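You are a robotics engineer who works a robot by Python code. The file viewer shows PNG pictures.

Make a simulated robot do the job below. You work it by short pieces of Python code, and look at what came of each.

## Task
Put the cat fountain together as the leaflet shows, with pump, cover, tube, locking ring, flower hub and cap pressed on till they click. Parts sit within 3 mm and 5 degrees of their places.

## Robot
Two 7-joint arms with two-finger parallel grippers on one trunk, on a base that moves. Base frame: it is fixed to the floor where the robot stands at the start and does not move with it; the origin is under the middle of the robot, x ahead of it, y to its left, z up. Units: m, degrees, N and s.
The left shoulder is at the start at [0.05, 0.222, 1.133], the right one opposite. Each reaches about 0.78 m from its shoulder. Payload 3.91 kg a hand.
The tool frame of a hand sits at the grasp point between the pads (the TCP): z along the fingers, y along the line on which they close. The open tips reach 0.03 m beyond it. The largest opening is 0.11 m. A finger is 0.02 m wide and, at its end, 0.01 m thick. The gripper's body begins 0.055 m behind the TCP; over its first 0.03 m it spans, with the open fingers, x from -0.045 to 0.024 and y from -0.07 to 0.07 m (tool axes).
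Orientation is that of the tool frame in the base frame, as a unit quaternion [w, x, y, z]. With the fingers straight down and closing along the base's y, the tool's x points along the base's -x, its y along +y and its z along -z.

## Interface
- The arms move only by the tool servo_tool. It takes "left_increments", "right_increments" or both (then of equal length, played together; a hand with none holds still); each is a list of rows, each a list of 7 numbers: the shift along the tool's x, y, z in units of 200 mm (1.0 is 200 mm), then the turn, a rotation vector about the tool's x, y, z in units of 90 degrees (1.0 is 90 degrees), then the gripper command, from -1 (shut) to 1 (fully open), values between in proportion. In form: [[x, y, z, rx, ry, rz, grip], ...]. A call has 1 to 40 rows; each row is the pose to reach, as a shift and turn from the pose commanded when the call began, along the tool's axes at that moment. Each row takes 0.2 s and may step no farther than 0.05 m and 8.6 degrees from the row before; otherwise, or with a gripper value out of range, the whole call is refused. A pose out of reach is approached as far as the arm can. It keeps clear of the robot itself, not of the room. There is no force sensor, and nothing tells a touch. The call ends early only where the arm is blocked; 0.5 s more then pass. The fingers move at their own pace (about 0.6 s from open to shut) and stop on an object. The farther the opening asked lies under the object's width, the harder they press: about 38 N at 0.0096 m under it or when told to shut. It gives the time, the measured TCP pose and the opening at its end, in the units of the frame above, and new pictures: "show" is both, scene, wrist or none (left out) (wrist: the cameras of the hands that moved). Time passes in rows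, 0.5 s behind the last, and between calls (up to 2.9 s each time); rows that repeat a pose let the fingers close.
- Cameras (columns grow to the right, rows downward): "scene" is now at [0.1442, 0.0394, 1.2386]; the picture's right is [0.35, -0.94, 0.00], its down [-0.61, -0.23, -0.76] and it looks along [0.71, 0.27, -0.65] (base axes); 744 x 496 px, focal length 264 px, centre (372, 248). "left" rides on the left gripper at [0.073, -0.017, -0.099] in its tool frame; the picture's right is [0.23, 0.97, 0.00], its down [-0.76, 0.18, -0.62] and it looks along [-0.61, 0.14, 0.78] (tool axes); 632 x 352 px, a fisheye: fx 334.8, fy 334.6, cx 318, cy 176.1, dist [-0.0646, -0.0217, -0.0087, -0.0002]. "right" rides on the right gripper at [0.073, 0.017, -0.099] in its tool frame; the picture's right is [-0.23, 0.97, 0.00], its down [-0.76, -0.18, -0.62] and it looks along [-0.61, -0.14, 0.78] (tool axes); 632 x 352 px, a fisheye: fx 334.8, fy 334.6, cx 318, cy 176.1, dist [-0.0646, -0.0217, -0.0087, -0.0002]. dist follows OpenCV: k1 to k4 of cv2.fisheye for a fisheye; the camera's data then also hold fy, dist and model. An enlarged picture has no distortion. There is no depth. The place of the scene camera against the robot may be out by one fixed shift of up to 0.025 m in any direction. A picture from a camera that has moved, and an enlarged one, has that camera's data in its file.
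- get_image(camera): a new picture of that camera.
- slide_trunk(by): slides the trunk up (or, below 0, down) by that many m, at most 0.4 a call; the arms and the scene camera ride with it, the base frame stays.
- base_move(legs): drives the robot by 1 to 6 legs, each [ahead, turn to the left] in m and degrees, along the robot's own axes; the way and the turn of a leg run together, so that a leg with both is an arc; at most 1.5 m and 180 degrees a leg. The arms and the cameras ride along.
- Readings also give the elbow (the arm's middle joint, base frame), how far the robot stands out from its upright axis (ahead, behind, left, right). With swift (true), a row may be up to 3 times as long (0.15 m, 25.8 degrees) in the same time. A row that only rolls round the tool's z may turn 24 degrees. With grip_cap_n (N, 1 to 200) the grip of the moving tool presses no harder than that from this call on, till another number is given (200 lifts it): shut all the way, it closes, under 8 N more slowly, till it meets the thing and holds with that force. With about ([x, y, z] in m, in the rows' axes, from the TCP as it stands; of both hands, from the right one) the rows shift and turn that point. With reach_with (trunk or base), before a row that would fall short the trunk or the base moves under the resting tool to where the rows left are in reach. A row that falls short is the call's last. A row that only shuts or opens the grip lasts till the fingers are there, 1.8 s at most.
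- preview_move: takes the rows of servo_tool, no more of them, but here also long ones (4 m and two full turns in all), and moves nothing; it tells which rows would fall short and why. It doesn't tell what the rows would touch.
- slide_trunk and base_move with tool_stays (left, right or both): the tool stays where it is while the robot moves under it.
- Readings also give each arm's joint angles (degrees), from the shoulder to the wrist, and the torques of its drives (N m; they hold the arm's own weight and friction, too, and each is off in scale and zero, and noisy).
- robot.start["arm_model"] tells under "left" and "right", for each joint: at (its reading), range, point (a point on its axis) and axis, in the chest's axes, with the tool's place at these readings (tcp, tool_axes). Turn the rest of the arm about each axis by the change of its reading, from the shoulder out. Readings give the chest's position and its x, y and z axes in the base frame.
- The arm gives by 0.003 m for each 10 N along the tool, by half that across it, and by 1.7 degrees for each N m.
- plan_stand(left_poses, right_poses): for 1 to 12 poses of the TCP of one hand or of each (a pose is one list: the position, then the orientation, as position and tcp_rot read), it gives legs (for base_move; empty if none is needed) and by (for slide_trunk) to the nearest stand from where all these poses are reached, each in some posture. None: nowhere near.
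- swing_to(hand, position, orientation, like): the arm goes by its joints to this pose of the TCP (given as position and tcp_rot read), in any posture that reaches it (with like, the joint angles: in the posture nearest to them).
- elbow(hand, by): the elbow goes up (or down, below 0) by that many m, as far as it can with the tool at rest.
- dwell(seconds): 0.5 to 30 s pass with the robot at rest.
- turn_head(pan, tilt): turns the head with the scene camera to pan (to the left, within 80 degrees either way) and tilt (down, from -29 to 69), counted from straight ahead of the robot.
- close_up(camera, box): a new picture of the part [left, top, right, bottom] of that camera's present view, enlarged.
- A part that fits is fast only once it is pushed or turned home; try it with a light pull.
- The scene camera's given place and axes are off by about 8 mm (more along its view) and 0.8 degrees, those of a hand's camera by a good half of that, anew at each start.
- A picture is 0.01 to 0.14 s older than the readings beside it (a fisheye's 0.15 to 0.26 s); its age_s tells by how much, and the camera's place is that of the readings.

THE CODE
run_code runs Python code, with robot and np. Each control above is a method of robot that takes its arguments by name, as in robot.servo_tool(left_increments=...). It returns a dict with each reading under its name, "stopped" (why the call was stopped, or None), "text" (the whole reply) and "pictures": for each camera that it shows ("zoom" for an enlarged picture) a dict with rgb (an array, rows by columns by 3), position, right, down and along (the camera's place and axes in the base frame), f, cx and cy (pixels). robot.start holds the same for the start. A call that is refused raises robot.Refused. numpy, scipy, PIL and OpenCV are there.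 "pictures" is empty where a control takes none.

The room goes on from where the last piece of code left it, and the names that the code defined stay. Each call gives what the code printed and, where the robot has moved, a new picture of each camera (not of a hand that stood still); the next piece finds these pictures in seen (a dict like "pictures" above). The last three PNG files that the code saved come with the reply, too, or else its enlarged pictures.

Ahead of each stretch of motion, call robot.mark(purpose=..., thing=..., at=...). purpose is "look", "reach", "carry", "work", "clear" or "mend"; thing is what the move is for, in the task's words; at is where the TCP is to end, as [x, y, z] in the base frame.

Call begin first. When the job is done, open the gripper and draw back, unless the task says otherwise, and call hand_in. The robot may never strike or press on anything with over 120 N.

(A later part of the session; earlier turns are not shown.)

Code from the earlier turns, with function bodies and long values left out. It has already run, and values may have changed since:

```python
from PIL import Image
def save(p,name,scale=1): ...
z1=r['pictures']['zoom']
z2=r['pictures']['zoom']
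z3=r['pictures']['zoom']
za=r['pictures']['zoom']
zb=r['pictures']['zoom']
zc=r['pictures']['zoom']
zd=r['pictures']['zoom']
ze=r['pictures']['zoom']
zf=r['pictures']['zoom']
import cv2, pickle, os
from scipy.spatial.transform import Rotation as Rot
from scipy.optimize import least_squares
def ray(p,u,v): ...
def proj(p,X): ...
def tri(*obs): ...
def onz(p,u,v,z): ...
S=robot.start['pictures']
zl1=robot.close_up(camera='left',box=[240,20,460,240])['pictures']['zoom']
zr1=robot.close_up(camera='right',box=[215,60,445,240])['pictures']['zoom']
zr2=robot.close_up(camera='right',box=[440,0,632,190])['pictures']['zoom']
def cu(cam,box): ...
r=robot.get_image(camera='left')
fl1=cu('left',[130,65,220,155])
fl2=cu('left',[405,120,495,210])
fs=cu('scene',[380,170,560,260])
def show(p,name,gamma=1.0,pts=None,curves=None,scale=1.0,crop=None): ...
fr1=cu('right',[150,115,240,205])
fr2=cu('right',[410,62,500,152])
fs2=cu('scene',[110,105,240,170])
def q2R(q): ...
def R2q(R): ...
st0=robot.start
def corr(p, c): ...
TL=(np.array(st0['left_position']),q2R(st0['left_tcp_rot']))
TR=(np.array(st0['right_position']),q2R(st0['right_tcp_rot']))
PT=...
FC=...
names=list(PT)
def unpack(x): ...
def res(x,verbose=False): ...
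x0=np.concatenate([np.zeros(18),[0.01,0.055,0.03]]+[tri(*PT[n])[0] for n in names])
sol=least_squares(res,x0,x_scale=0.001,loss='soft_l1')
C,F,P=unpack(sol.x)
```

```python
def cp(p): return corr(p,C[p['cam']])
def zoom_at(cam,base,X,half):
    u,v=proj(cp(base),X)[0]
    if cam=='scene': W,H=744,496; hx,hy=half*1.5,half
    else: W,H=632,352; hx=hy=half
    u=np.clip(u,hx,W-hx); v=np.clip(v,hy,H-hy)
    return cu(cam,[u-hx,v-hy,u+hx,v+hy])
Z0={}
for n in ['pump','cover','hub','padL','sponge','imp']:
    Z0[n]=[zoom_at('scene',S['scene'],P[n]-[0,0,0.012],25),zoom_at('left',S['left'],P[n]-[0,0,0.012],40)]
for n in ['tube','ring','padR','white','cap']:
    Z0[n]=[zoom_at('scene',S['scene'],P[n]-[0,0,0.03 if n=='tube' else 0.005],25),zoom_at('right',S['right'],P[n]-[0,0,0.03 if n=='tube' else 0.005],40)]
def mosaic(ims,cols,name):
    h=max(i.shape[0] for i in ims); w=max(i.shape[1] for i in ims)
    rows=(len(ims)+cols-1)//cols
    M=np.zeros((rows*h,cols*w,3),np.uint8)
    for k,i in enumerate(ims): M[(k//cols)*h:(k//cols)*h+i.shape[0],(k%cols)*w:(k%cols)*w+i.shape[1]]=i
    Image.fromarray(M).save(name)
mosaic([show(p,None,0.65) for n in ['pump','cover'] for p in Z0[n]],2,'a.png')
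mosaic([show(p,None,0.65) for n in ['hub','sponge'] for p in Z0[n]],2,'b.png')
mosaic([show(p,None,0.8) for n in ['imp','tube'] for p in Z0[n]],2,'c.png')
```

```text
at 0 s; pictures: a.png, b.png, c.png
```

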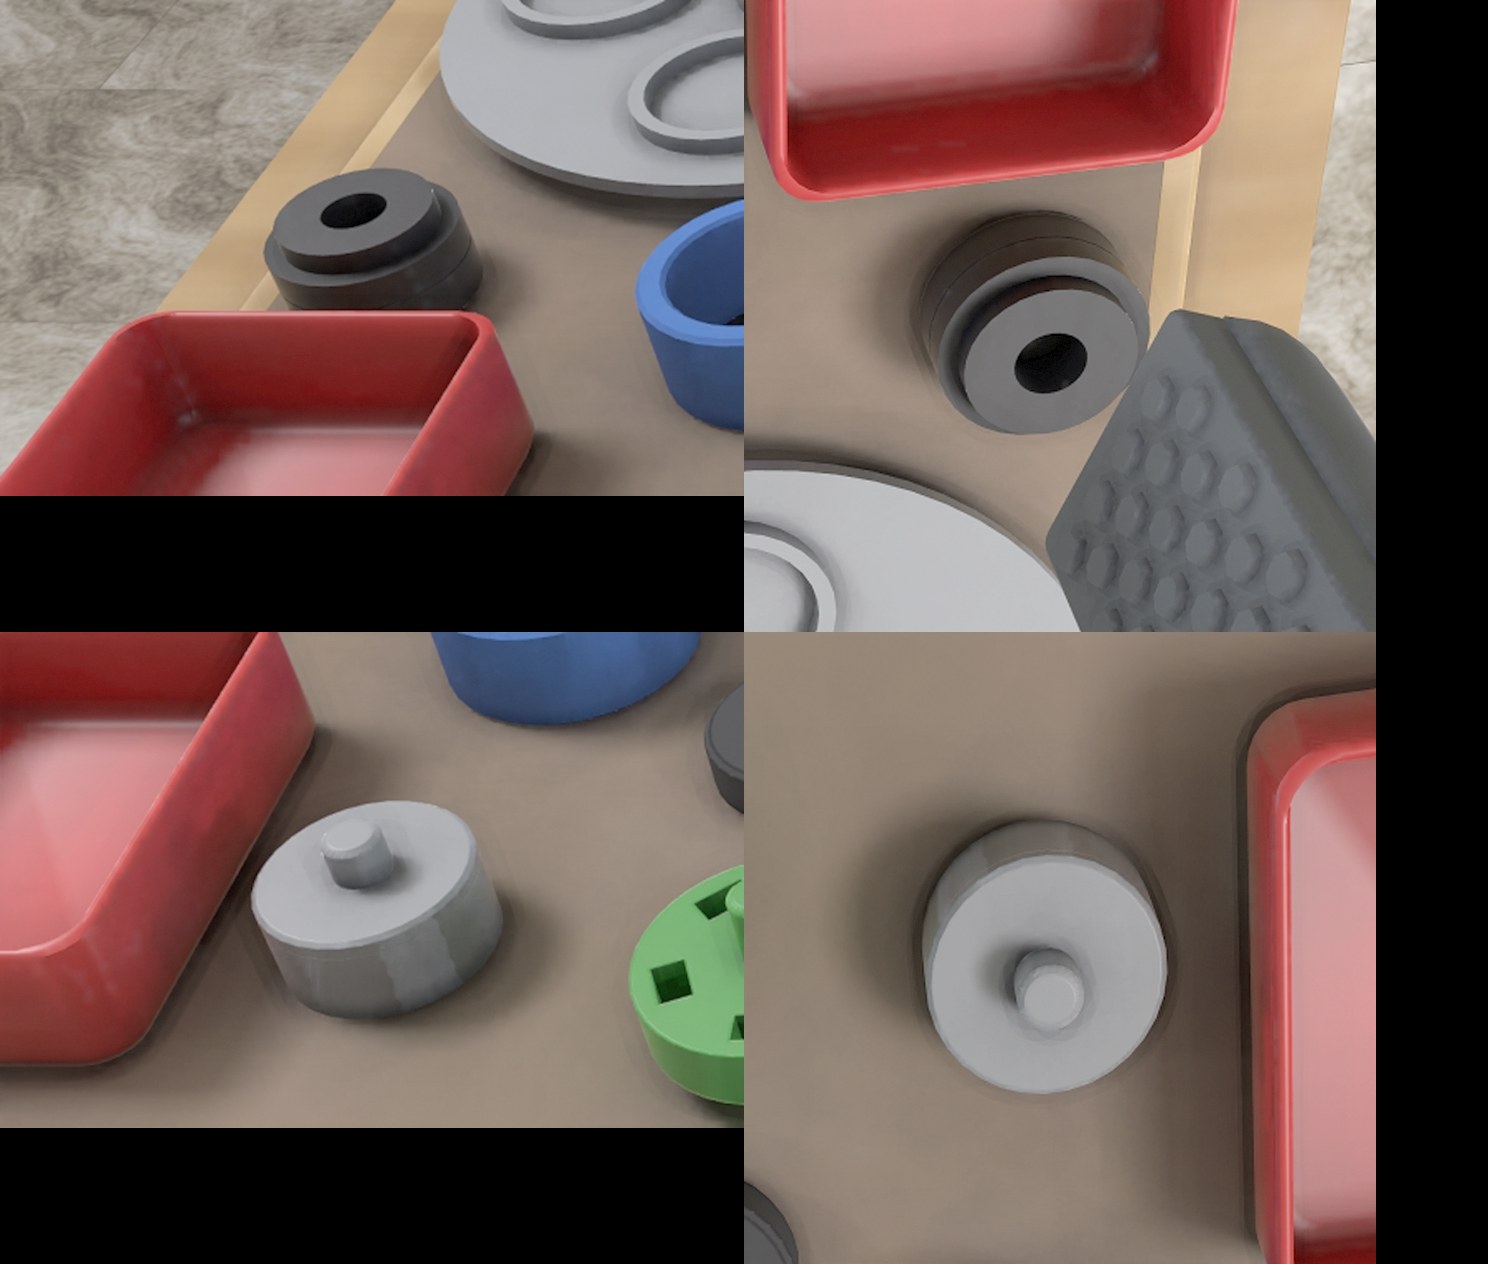

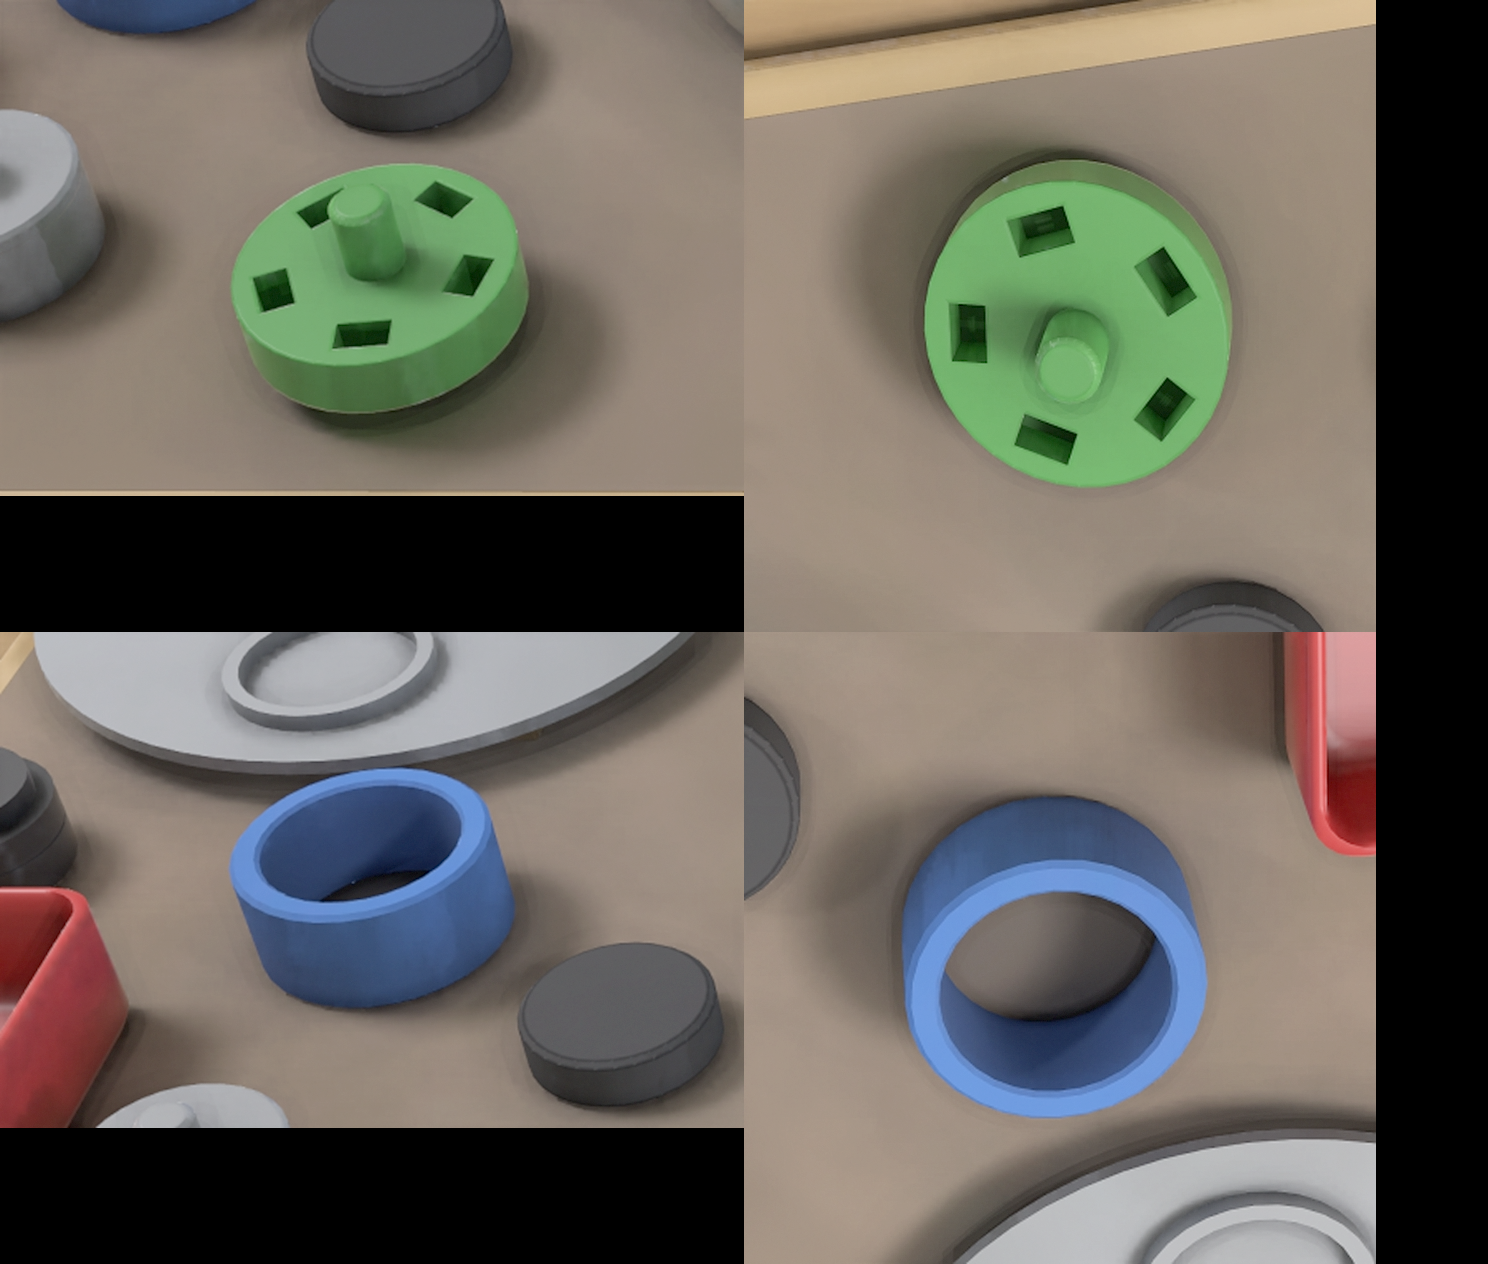

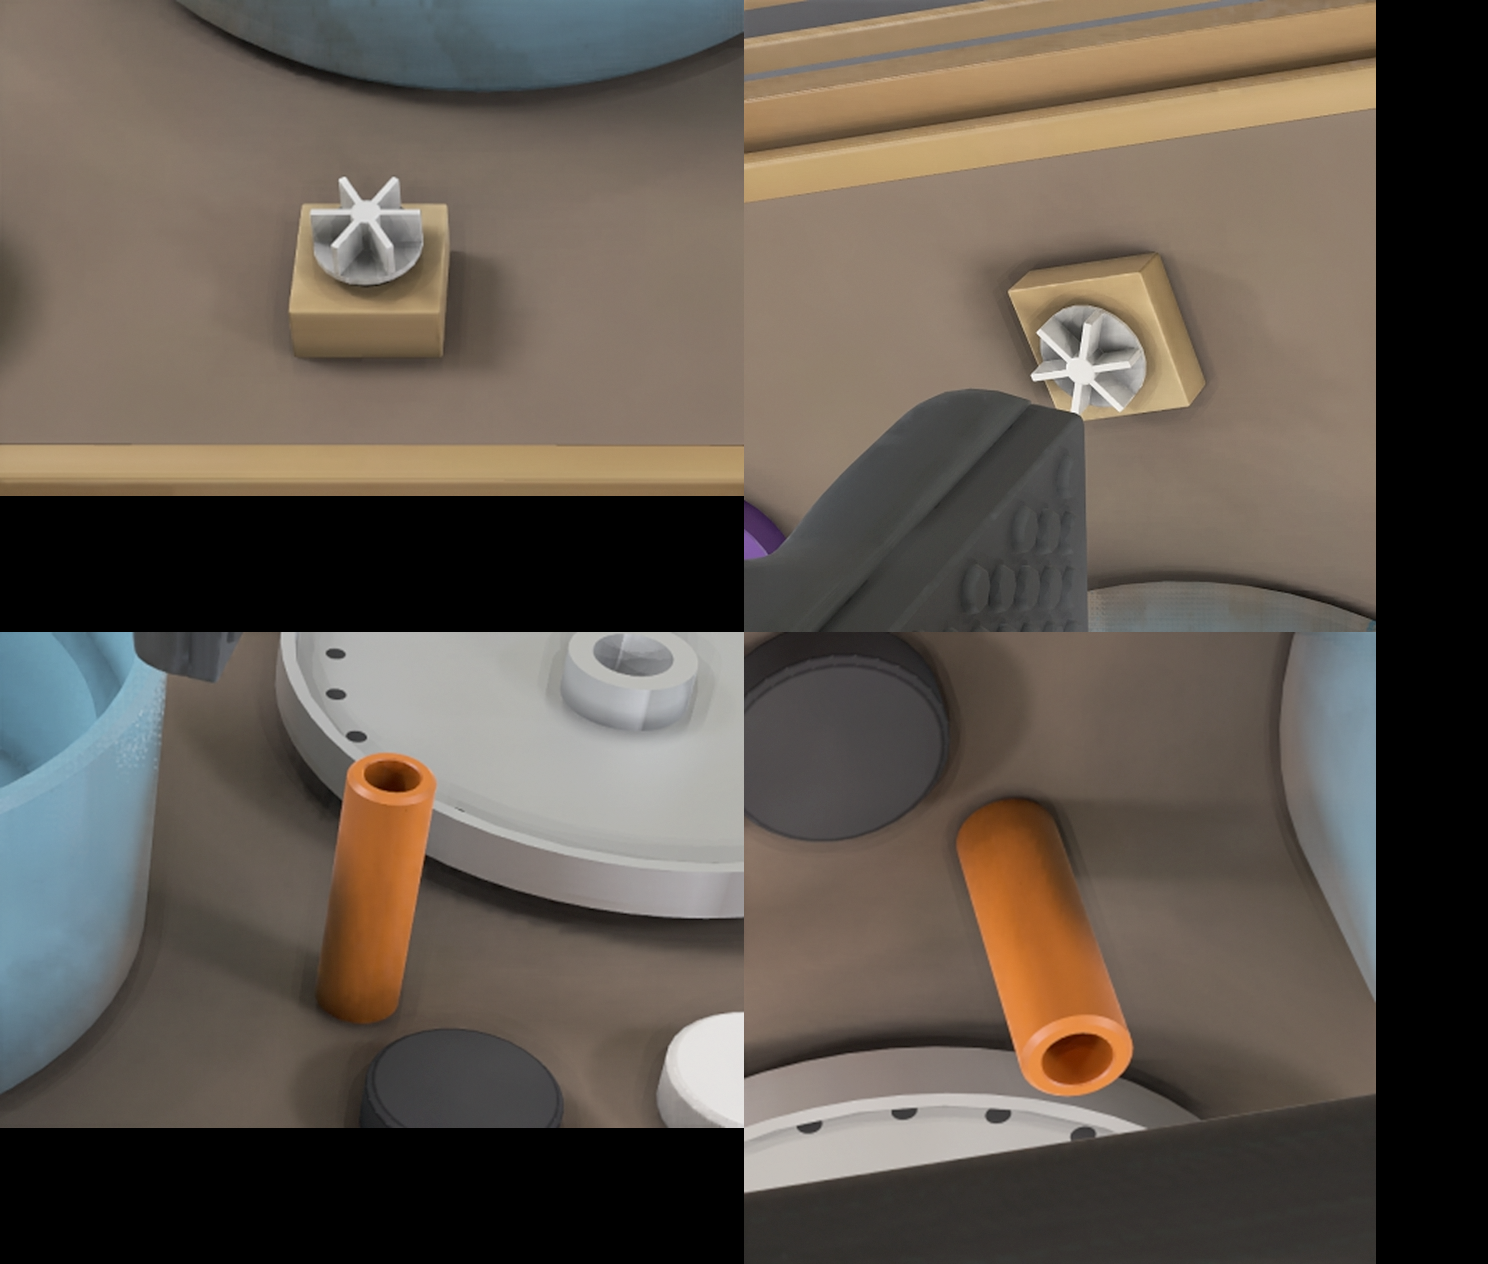

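```python
from scipy.ndimage import map_coordinates, gaussian_filter
def rays(p,uv):
    uv=np.atleast_2d(np.asarray(uv,float))
    if p.get('model')=='fisheye':
        K=np.array([[p['f'],0,p['cx']],[0,p['fy'],p['cy']],[0,0,1]])
        xy=cv2.fisheye.undistortPoints(uv[None].copy(),K,np.array(p['dist'],float))[0]
    else: xy=np.stack([(uv[:,0]-p['cx'])/p['f'],(uv[:,1]-p['cy'])/p.get('fy',p['f'])],1)
    d=xy[:,:1]*p['right']+xy[:,1:]*p['down']+p['along']
    return d/np.linalg.norm(d,axis=1,keepdims=True)
def circ(c,r,ang=None,R=None):
    if ang is None: ang=np.linspace(0,2*np.pi,121)
    X=np.stack([r*np.cos(ang),r*np.sin(ang),0*ang],1)
    if R is not None: X=X@R.T
    return np.asarray(c)+X
def arc_angles(q,c,arc,n=60):
    a0=np.arctan2(q['position'][1]-c[1],q['position'][0]-c[0])
    if arc=='all': return np.linspace(0,2*np.pi,n,endpoint=False)
    if arc=='near': arc=(-75,75)
    if arc=='far': arc=(105,255)
    if isinstance(arc,list): return np.concatenate([arc_angles(q,c,a,n) for a in arc])
    return a0+np.radians(np.linspace(arc[0],arc[1],max(4,int(n*abs(arc[1]-arc[0])/360))))
def smooth_img(p):
    if '_s' not in p: p['_s']=gaussian_filter(np.sqrt(p['rgb'].astype(np.float32)/255)*255,(1.0,1.0,0))
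    return p['_s']
def find_edges(p,uv,nrm,w,thr=1.5):
    im=smooth_img(p); H,W=im.shape[:2]
    s=np.arange(-w-1,w+1.01,0.5); tan=np.stack([-nrm[:,1],nrm[:,0]],1)
    val=0
    for o in (-1.5,0,1.5):
        pts=uv[:,None,:]+s[None,:,None]*nrm[:,None,:]+o*tan[:,None,:]
        val=val+np.stack([map_coordinates(im[...,k],[pts[...,1],pts[...,0]],order=1,mode='nearest') for k in range(3)],-1)/3
    g=np.linalg.norm(val[:,2:]-val[:,:-2],axis=2); sm=s[1:-1]
    gw=g*np.exp(-0.5*(sm/(w*1.2))**2)
    k=np.argmax(gw[:,1:-1],1)+1; i=np.arange(len(uv))
    a,b,c=g[i,k-1],g[i,k],g[i,k+1]
    den=a-2*b+c; off=np.where(den<-1e-6,0.5*(a-c)/np.minimum(den,-1e-6),0)
    ok=(b>thr)&(b>=a)&(b>=c)&(uv[:,0]>w+2)&(uv[:,0]<W-w-3)&(uv[:,1]>w+2)&(uv[:,1]<H-w-3)
    e=uv+(sm[k]+0.5*np.clip(off,-1,1))[:,None]*nrm
    return e,ok
def circle_edges(p,q,c,r,arc,w,n=72,R=None,mask=None,thr=1.5):
    ang=arc_angles(q,c,arc,n)
    uv=proj(q,circ(c,r,ang,R)); t=proj(q,circ(c,r,ang+1e-3,R))-uv; t/=np.linalg.norm(t,axis=1,keepdims=True)
    e,ok=find_edges(p,uv,np.stack([t[:,1],-t[:,0]],1),w,thr)
    if mask is not None: ok&=mask(p,uv)
    return e[ok]
def circle_res(q,c,r,e,R=None):
    if len(e)==0: return np.zeros(0)
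    d=rays(q,e); o=q['position']-np.asarray(c)
    if R is not None: d=d@R; o=o@R
    X=o+d*(-o[2]/d[:,2:3]); ang=np.arctan2(X[:,1],X[:,0])
    uv=proj(q,circ(c,r,ang,R)); t=proj(q,circ(c,r,ang+1e-3,R))-uv; t/=np.linalg.norm(t,axis=1,keepdims=True)
    return (e[:,0]-uv[:,0])*t[:,1]-(e[:,1]-uv[:,1])*t[:,0]
def fit_obj(pics,xy,circles,ws=(8,5,3),fix=(),name=None,gamma=0.7,cols=2,quiet=False,mask=None):
    # circles: list of [r,z,arc or list of arcs per picture]; fix: set of 'r0','z1','xy'
    qs=[cp(p) for p in pics]
    x=np.array(list(xy)+[v for c in circles for v in c[:2]],float); xi=x.copy()
    sig=np.array([0.02,0.02]+[0.004,0.01]*len(circles))
    for f in fix:
        if f=='xy': sig[:2]=1e-6
        elif f=='r': sig[2::2]=1e-6
        elif f=='z': sig[3::2]=1e-6
        else: sig[2+2*int(f[1:])+(f[0]=='z')]=1e-6
    for w in ws:
        E=[]
        for j,c in enumerate(circles):
            for k,(p,q) in enumerate(zip(pics,qs)):
                arc=c[2][k] if isinstance(c[2],dict) and k in c[2] else (None if isinstance(c[2],dict) else c[2])
                if arc is None: continue
                E.append((k,j,circle_edges(p,q,[x[0],x[1],x[3+2*j]],x[2+2*j],arc,w,mask=mask)))
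        def f(x): return np.concatenate([circle_res(qs[k],[x[0],x[1],x[3+2*j]],x[2+2*j],e) for k,j,e in E]+[np.clip((x-xi)/sig,-1e9,1e9)*0.3])
        free=sig>1e-5
        def g(y):
            xx=xi.copy(); xx[free]=y; return f(xx)
        s=least_squares(g,x[free],x_scale=0.001,loss='cauchy',f_scale=max(0.7,w/4)); x[free]=s.x
    if not quiet:
        print(name,'xy',x[:2],' '.join('(r %.2f z %.1f)'%(x[2+2*j]*1000,x[3+2*j]*1000) for j in range(len(circles))),'med res %.2f'%np.median(np.abs(f(x))))
    ims=[show(p,None,gamma,pts=np.concatenate([e for kk,j,e in E if kk==k]+[np.zeros((0,2))]),curves=[proj(q,circ([x[0],x[1],x[3+2*j]],x[2+2*j])) for j in range(len(circles))]) for k,(p,q) in enumerate(zip(pics,qs))]
    return dict(x=x,E=[(pics[k],j,e) for k,j,e in E],ims=ims)
def rad_at(p,u,v,xy,z): return np.linalg.norm(onz(cp(p),u,v,z)[:2]-xy[:2])
def rz(p,u,v,xy):
    pass
O={}
O['pump']=fit_obj(Z0['pump'],P['pump'][:2],[[0.017,0.8364,'all'],[0.007,0.8364,'all'],[0.021,0.830,'near'],[0.021,0.808,{1:'near'}]],name='pump',ws=(10,6,3))
O['cover']=fit_obj(Z0['cover'],P['cover'][:2],[[0.021,0.830,'all'],[0.006,0.839,'far'],[0.021,0.808,'near']],name='cover',ws=(10,6,3))
O['hub']=fit_obj(Z0['hub'],P['hub'][:2],[[0.027,0.831,'all'],[0.006,0.847,'far'],[0.027,0.818,'near']],name='hub',ws=(10,6,3))
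O['sponge']=fit_obj(Z0['sponge'],P['sponge'][:2],[[0.029,0.837,'all'],[0.0225,0.838,'all'],[0.029,0.808,'near']],name='sponge',ws=(10,6,3))
O['padL']=fit_obj(Z0['padL'],P['padL'][:2],[[0.019,0.820,'far'],[0.019,0.808,'near']],name='padL',ws=(10,6,3))
O['tube']=fit_obj(Z0['tube'],P['tube'][:2],[[0.009,0.876,'far'],[0.006,0.8766,'all'],[0.009,0.808,'near']],name='tube',ws=(10,6,3))
mosaic(O['pump']['ims']+O['cover']['ims'],2,'a.png');mosaic(O['hub']['ims']+O['sponge']['ims'],2,'b.png');mosaic(O['padL']['ims']+O['tube']['ims'],2,'c.png')
```

```text
pump xy [0.4999 0.5512] (r 17.72 z 835.3) (r 7.36 z 835.5) (r 21.80 z 829.2) (r 21.13 z 808.3) med res 0.25
cover xy [0.4217 0.416 ] (r 21.82 z 831.3) (r 5.96 z 840.8) (r 21.74 z 810.1) med res 0.40
hub xy [0.432  0.3235] (r 27.96 z 832.0) (r 6.36 z 847.1) (r 27.11 z 816.7) med res 0.45
sponge xy [0.5173 0.443 ] (r 29.37 z 836.8) (r 22.64 z 837.0) (r 29.10 z 810.5) med res 0.30
padL xy [0.5029 0.366 ] (r 20.71 z 823.0) (r 21.61 z 811.3) med res 0.35
tube xy [0.6492 0.1002] (r 11.54 z 867.9) (r 6.34 z 871.7) (r 10.68 z 806.8) med res 0.30
at 0 s; pictures: a.png, b.png, c.png
```

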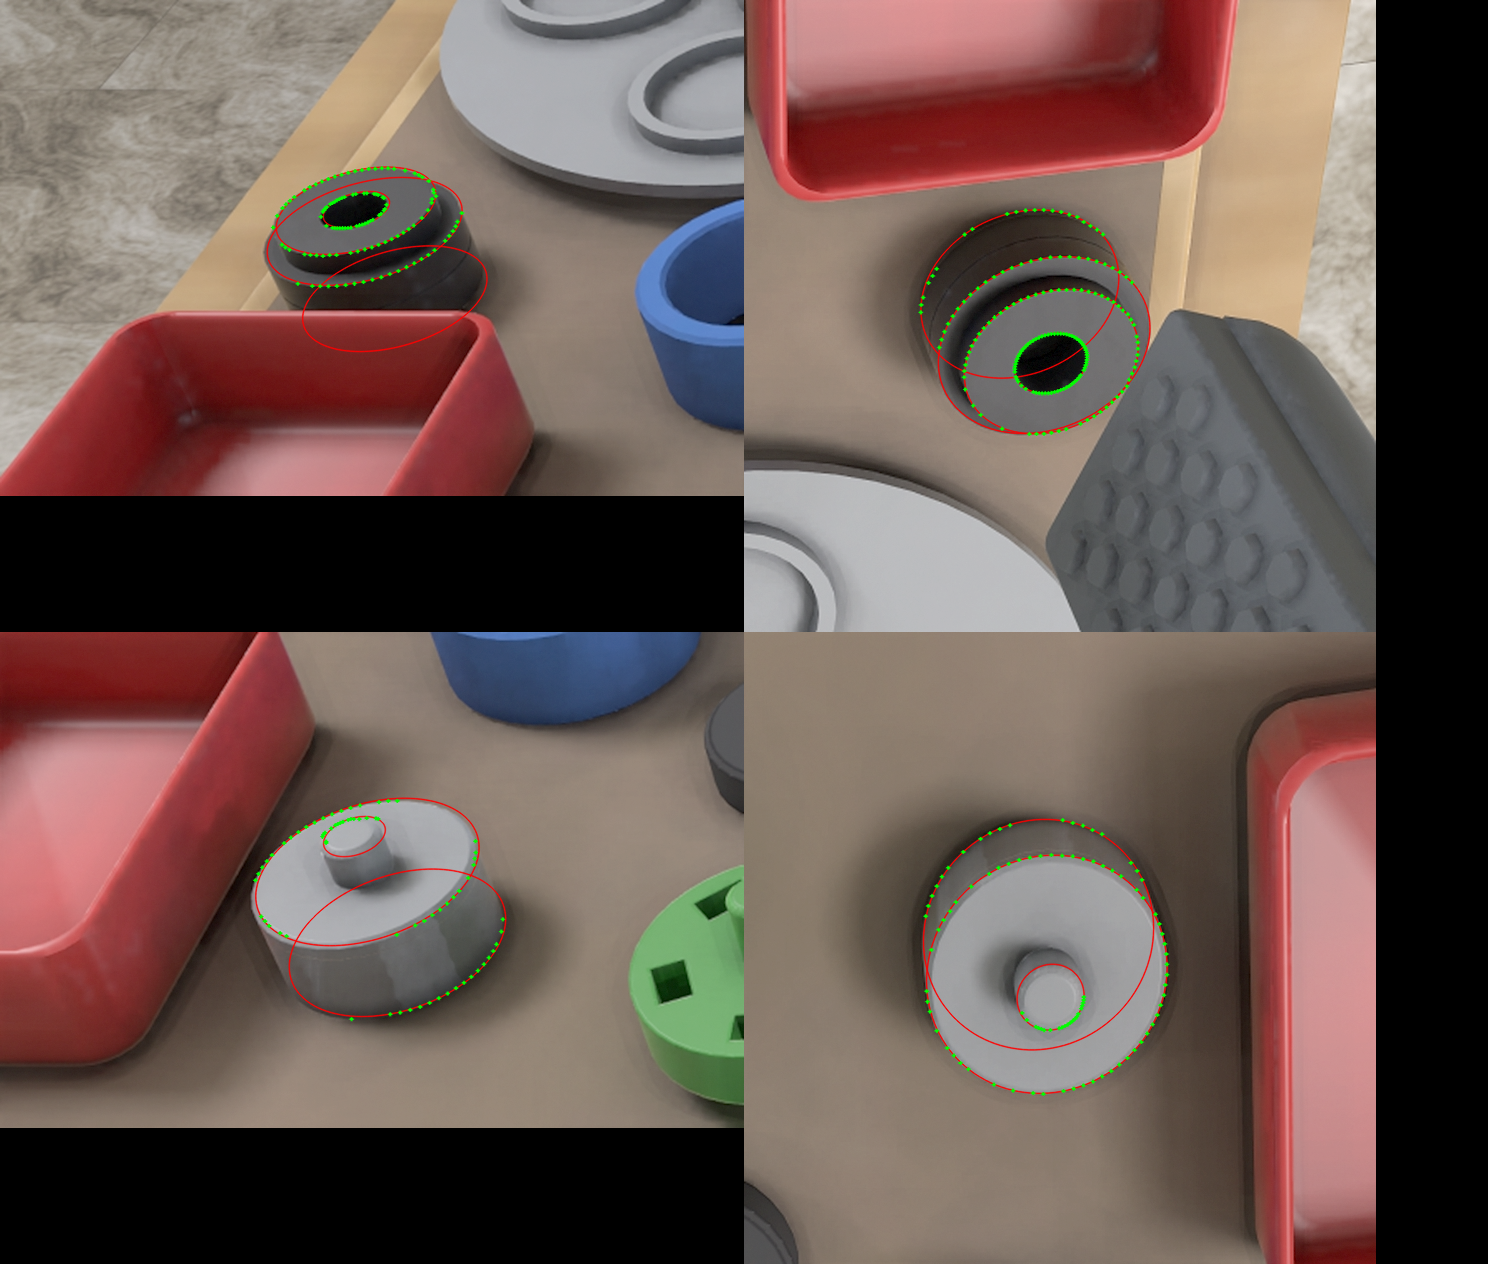

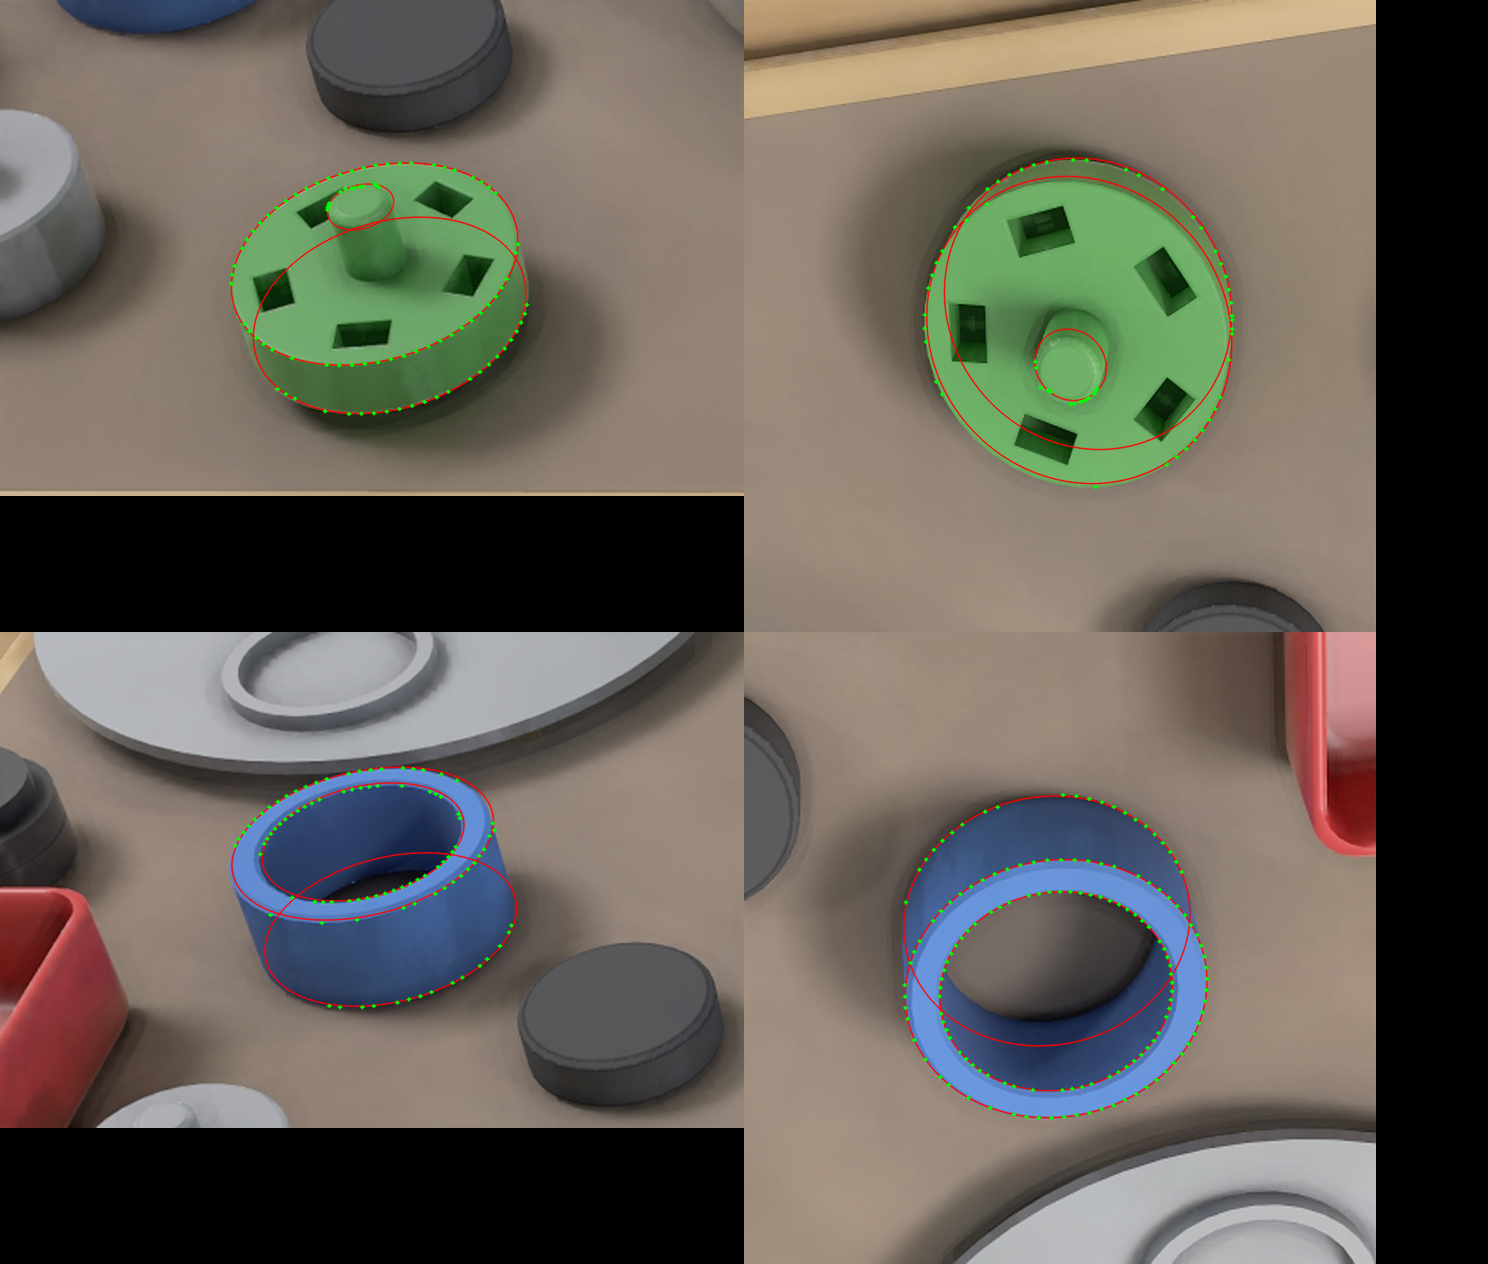

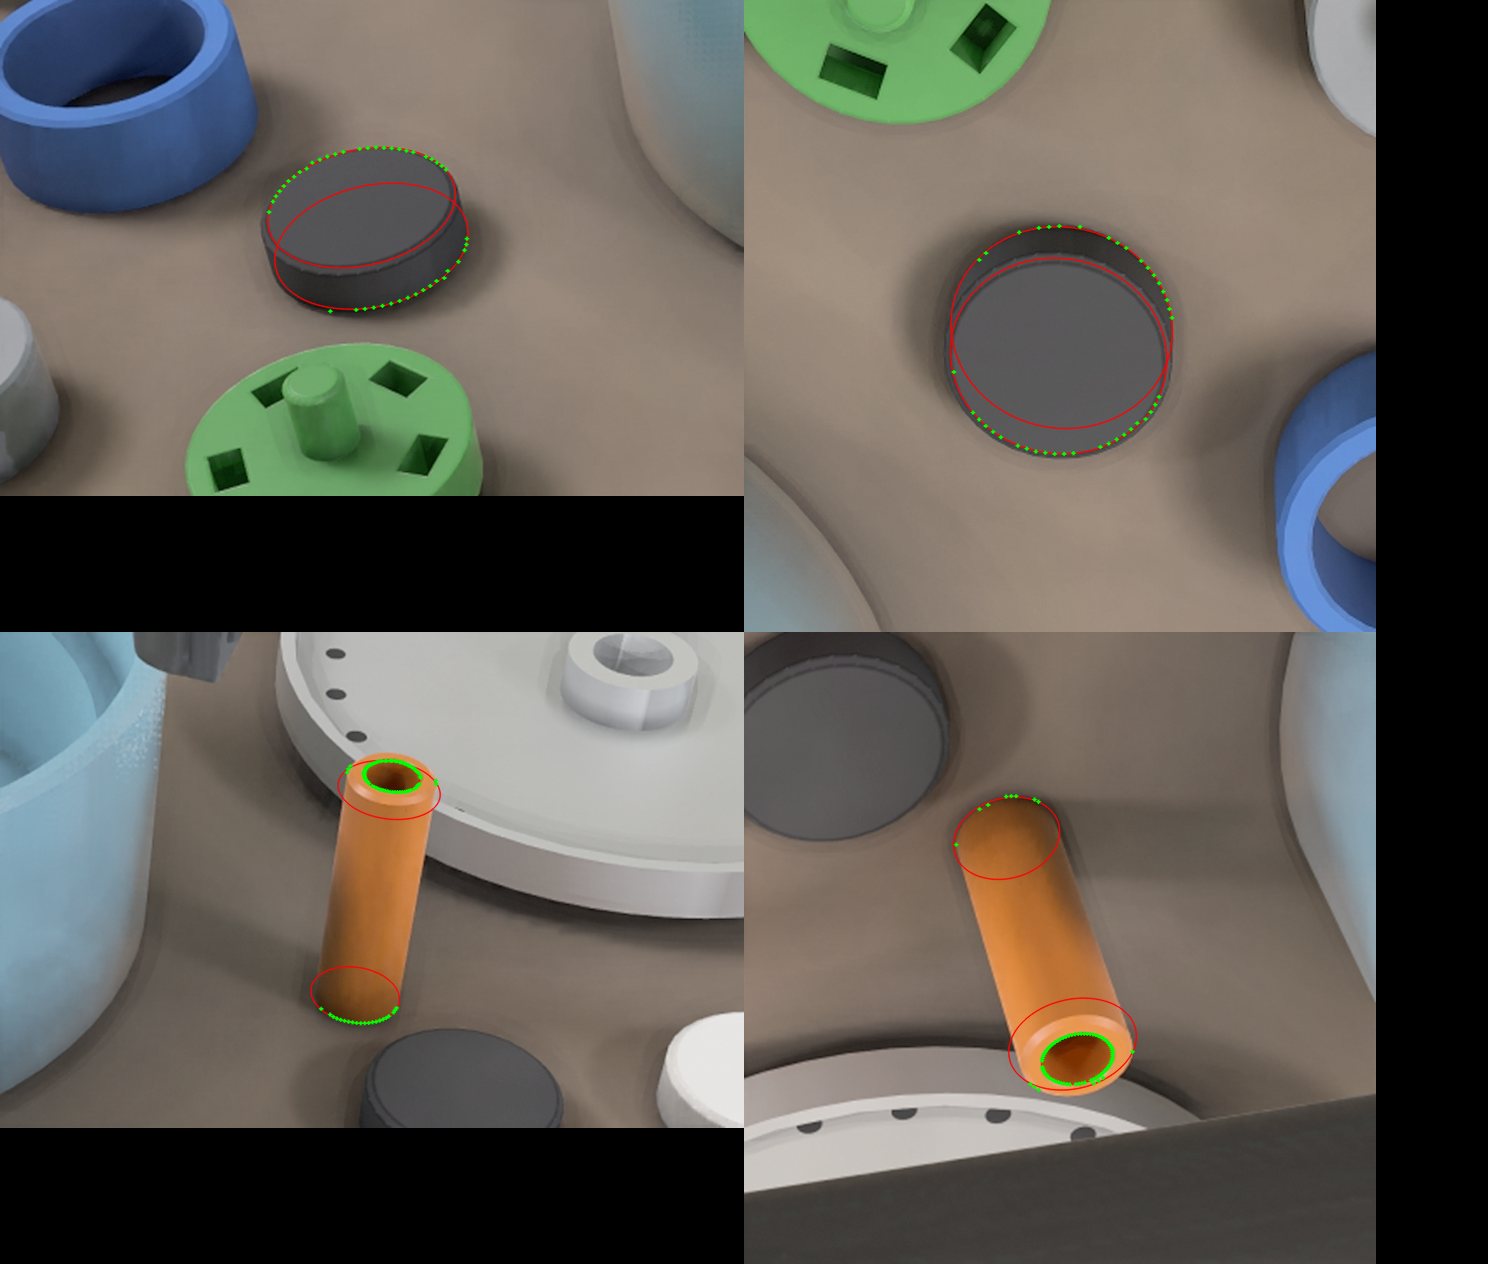

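```python
Z0['bowl']=[cu('scene',[295,175,425,265]),ze]
Z0['tray']=[cu('scene',[222,180,317,240]),cu('left',[312,140,440,250])]
Z0['lid']=[cu('scene',[402,182,502,248])]
show(Z0['bowl'][0],'a.png',0.9,scale=1.5); mosaic([show(p,None,0.9) for p in Z0['tray']],2,'b.png'); show(Z0['lid'][0],'c.png',0.9,scale=1.5)
```

```text
at 0 s; pictures: a.png, b.png, c.png
```

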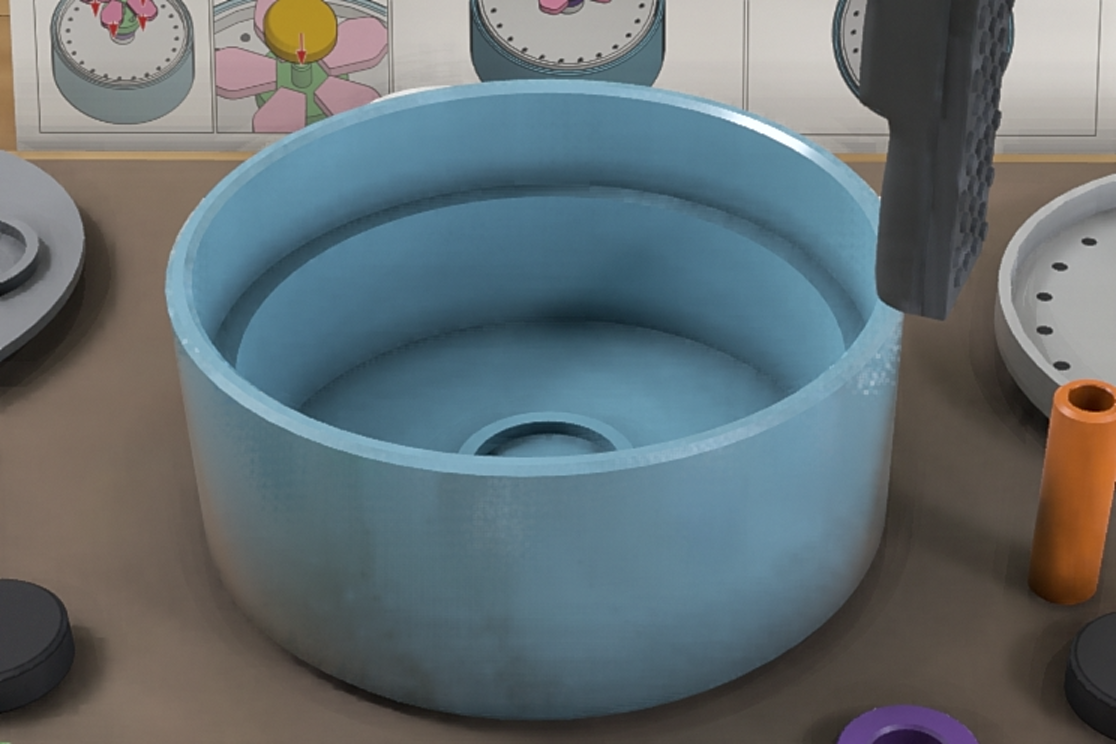

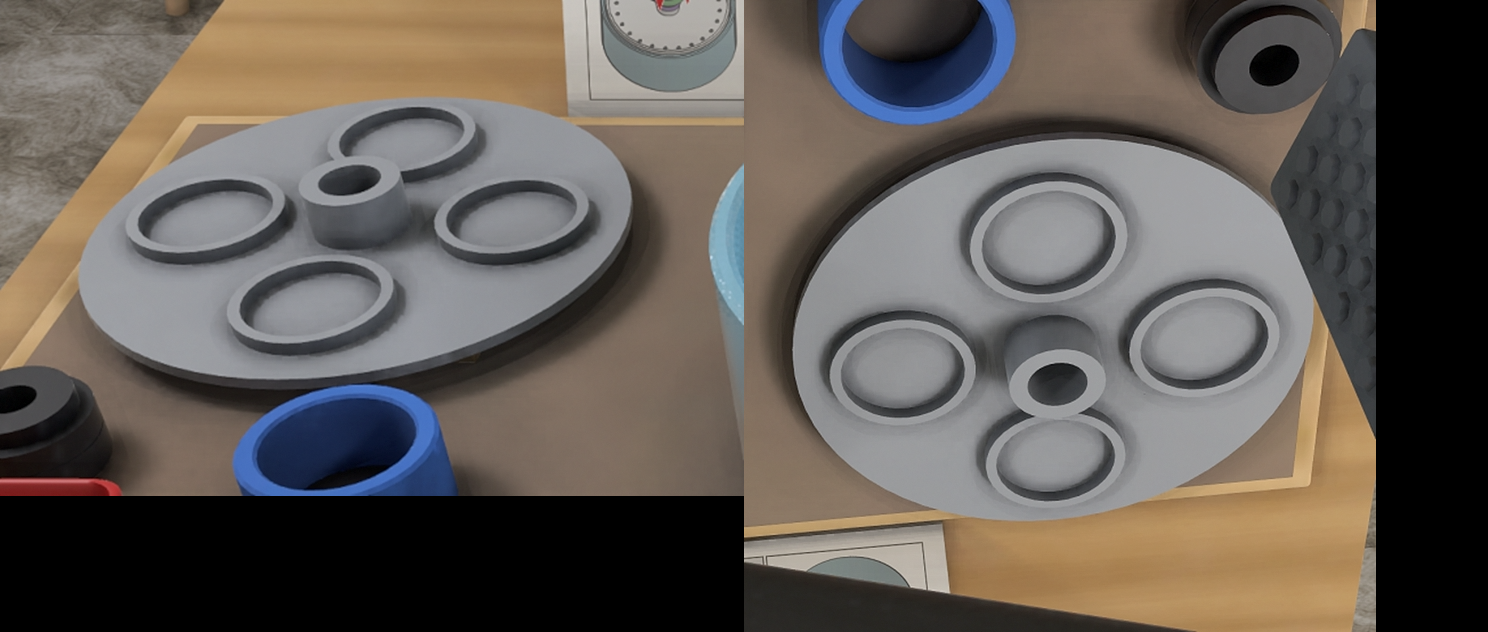

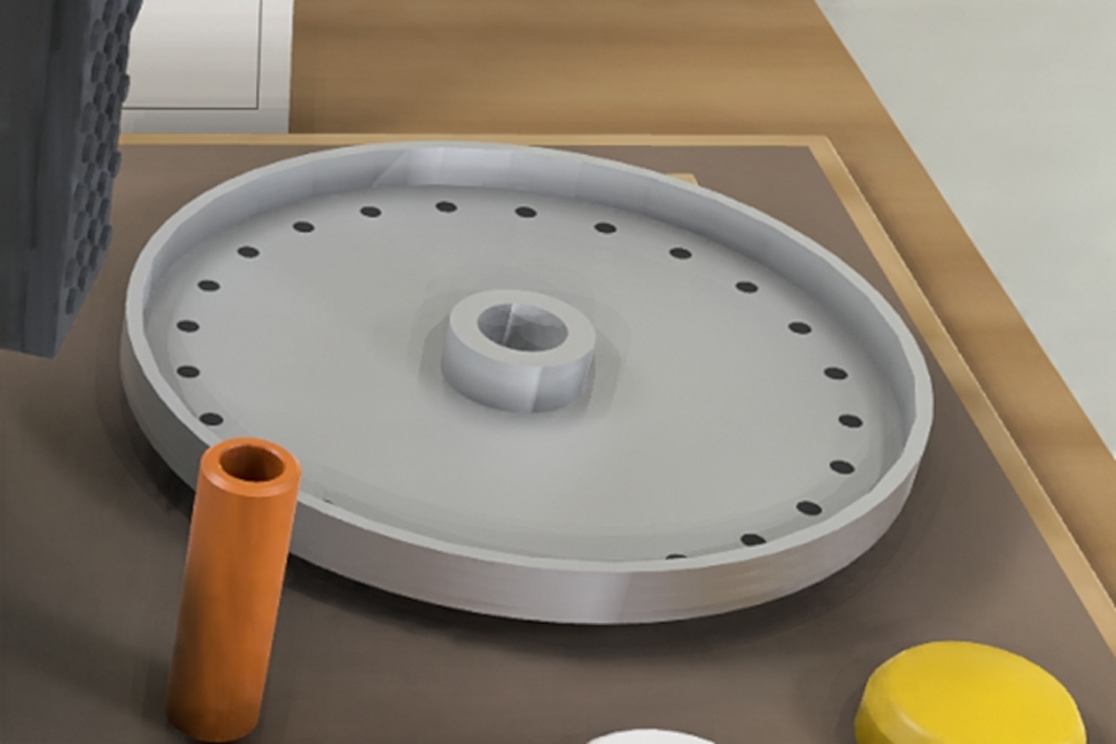

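```python
def circ_from_pts(obs,init,fix=None):
    # obs: list of (pic,[(u,v),...]) on one level circle; init x,y,z,r
    def f(x):
        r=[circle_res(cp(p),x[:3],x[3],np.array(e,float)) for p,e in obs]
        if fix: r.append(np.array([(x[k]-v)*1e5 for k,v in fix.items()]))
        return np.concatenate(r)
    s=least_squares(f,init,x_scale=0.001); return s.x,np.abs(s.fun).max()
b0=Z0['bowl'][0]
sc=lambda L,s:[((u+.5)/s-.5,(v+.5)/s-.5) for u,v in L]
rim=circ_from_pts([(b0,sc([(166,285),(540,79),(520,476),(300,130),(780,125),(250,410),(800,410)],1.5)),(ze,[(190,204),(300,224),(400,291),(437,375),(410,441),(75,378)])],[0.63,0.25,0.89,0.1]); print('rim',rim)
xy=rim[0][:2]
for nm,L in dict(inner=[(540,93),(190,290),(525,459)],ledge_out=[(540,184),(222,325),(300,237)],ledge_in=[(540,196),(238,350),(300,257),(800,280)],floor=[(560,320),(330,385),(770,380)],sock_out=[(545,411),(465,447),(628,447)],sock_in=[(545,421),(478,450),(615,448)],bottom=[(540,719),(300,660),(780,655)]).items():
    print(nm,circ_from_pts([(b0,sc(L,1.5))],[xy[0],xy[1],0.85,0.08],{0:xy[0],1:xy[1]}))
t=circ_from_pts([(Z0['tray'][0],[(80,268),(440,97),(632,200),(300,378),(200,143),(520,325)]),(Z0['tray'][1],[(49,350),(340,139),(568,290),(280,520),(120,465)])],[0.637,0.53,0.82,0.09]); print('tray',t)
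l=circ_from_pts([(Z0['lid'][0],sc([(125,310),(450,141),(932,390),(610,573),(330,512),(750,200),(850,510)],1.5))],[0.75,0.05,0.83,0.09],{3:t[0][3]}); print('lid',l)
```

```text
rim (array([0.6283, 0.2543, 0.8952, 0.1023]), np.float64(1.615242792668921))
inner (array([0.6283, 0.2543, 0.8945, 0.0956]), np.float64(0.8723018988933393))
ledge_out (array([0.6283, 0.2543, 0.8641, 0.0943]), np.float64(3.2752888543662673))
ledge_in (array([0.6283, 0.2543, 0.8632, 0.0869]), np.float64(4.435447173295738))
floor (array([0.6283, 0.2543, 0.816 , 0.0866]), np.float64(1.1034809101024685))
sock_out (array([0.6283, 0.2543, 0.8227, 0.0256]), np.float64(0.04554595570800686))
sock_in (array([0.6283, 0.2543, 0.8214, 0.0221]), np.float64(0.22677157903573694))
bottom (array([0.6283, 0.2543, 0.813 , 0.1018]), np.float64(0.7272625985128056))
tray (array([0.6374, 0.531 , 0.8229, 0.0932]), np.float64(6.154642830126829))
lid (array([0.7791, 0.059 , 0.8355, 0.0932]), np.float64(4.278182812466792))
at 0 s; pictures: none, as the robot has not moved
```

```python
sS=cp(S['scene'])
ZM=0.809
ed=[onz(cp(z2),u,v,ZM+0.008) for u,v in [(10,451),(740,451)]]+[onz(cp(z3),700,451,ZM+0.008)]
print(ed)
dv=ed[0]-ed[2]; TH=np.arctan2(dv[1],dv[0])-np.pi/2; print('table yaw',np.degrees(TH))
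U=np.array([np.cos(TH),np.sin(TH),0]); V=np.array([-np.sin(TH),np.cos(TH),0])
uv_=lambda X:np.array([X[0]*U[0]+X[1]*U[1],X[0]*V[0]+X[1]*V[1]])
for n in P: print(n,uv_(P[n]))
print('front top edge',uv_(onz(sS,360,311,ZM-0.004)),'bottom front',uv_(onz(sS,360,429,0.03)))
print('cage?',onz(cp(ze),425,412,ZM),uv_(onz(cp(ze),425,412,ZM)))
print('leaflet base',uv_(onz(sS,300,193,ZM)),uv_(onz(sS,428,193,ZM)))
def Rdown(yaw_deg):
    return Rot.from_euler('z',yaw_deg,degrees=True).as_matrix()@np.diag([-1.,1,-1])
def pose(x,y,z,yaw=20.7): return [x,y,z]+[float(a) for a in R2q(Rdown(yaw))]
L=[pose(0.5,0.551,0.845),pose(0.628,0.254,0.85),pose(0.637,0.531,0.855),pose(0.42,0.416,0.845),pose(0.628,0.254,1.0)]
Rr=[pose(0.628,0.254,0.9),pose(0.779,0.059,0.855),pose(0.68,-0.049,0.845),pose(0.628,0.254,1.0)]
print(robot.plan_stand(left_poses=L,right_poses=Rr)['text'])
print(robot.plan_stand(left_poses=L+[pose(0.74,0.38,0.86)],right_poses=Rr)['text'])
print(robot.plan_stand(left_poses=L+[pose(0.74,0.38,0.86)])['text'])
print(robot.plan_stand(left_poses=L)['text'])
print(robot.plan_stand(right_poses=Rr)['text'])
```

```text
[array([0.3094, 0.4975, 0.817 ]), array([0.4432, 0.1537, 0.817 ]), array([ 0.5599, -0.1462,  0.817 ])]
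table yaw 21.265696694508392
pump [0.6649 0.332 ]
cover [0.5441 0.235 ]
hub [0.52   0.1449]
padL [0.6025 0.1593]
sponge [0.641  0.2254]
tray [0.7866 0.2635]
imp [0.5169 0.0288]
tube [ 0.6352 -0.1402]
ring [ 0.5591 -0.0893]
padR [ 0.5902 -0.1573]
white [ 0.5964 -0.2269]
cap [ 0.6175 -0.2926]
socket [0.6757 0.0087]
front top edge [ 0.4515 -0.0008] bottom front [0.4703 0.0175]
cage? [0.7346 0.3552 0.809 ] [0.8134 0.0646]
leaflet base [0.8912 0.1991] [ 0.8939 -0.2014]
legs: None
by: None
legs: None
by: None
legs: [[0.15, 0.0], [0.0, -30.0]]
by: -0.1
legs: [[0.0, 63.4], [0.1677, 0.0], [0.0, -93.4]]
by: 0.0
legs: [[0.15, 0.0], [0.0, 60.0]]
by: 0.0
at 0 s; pictures: scene
```

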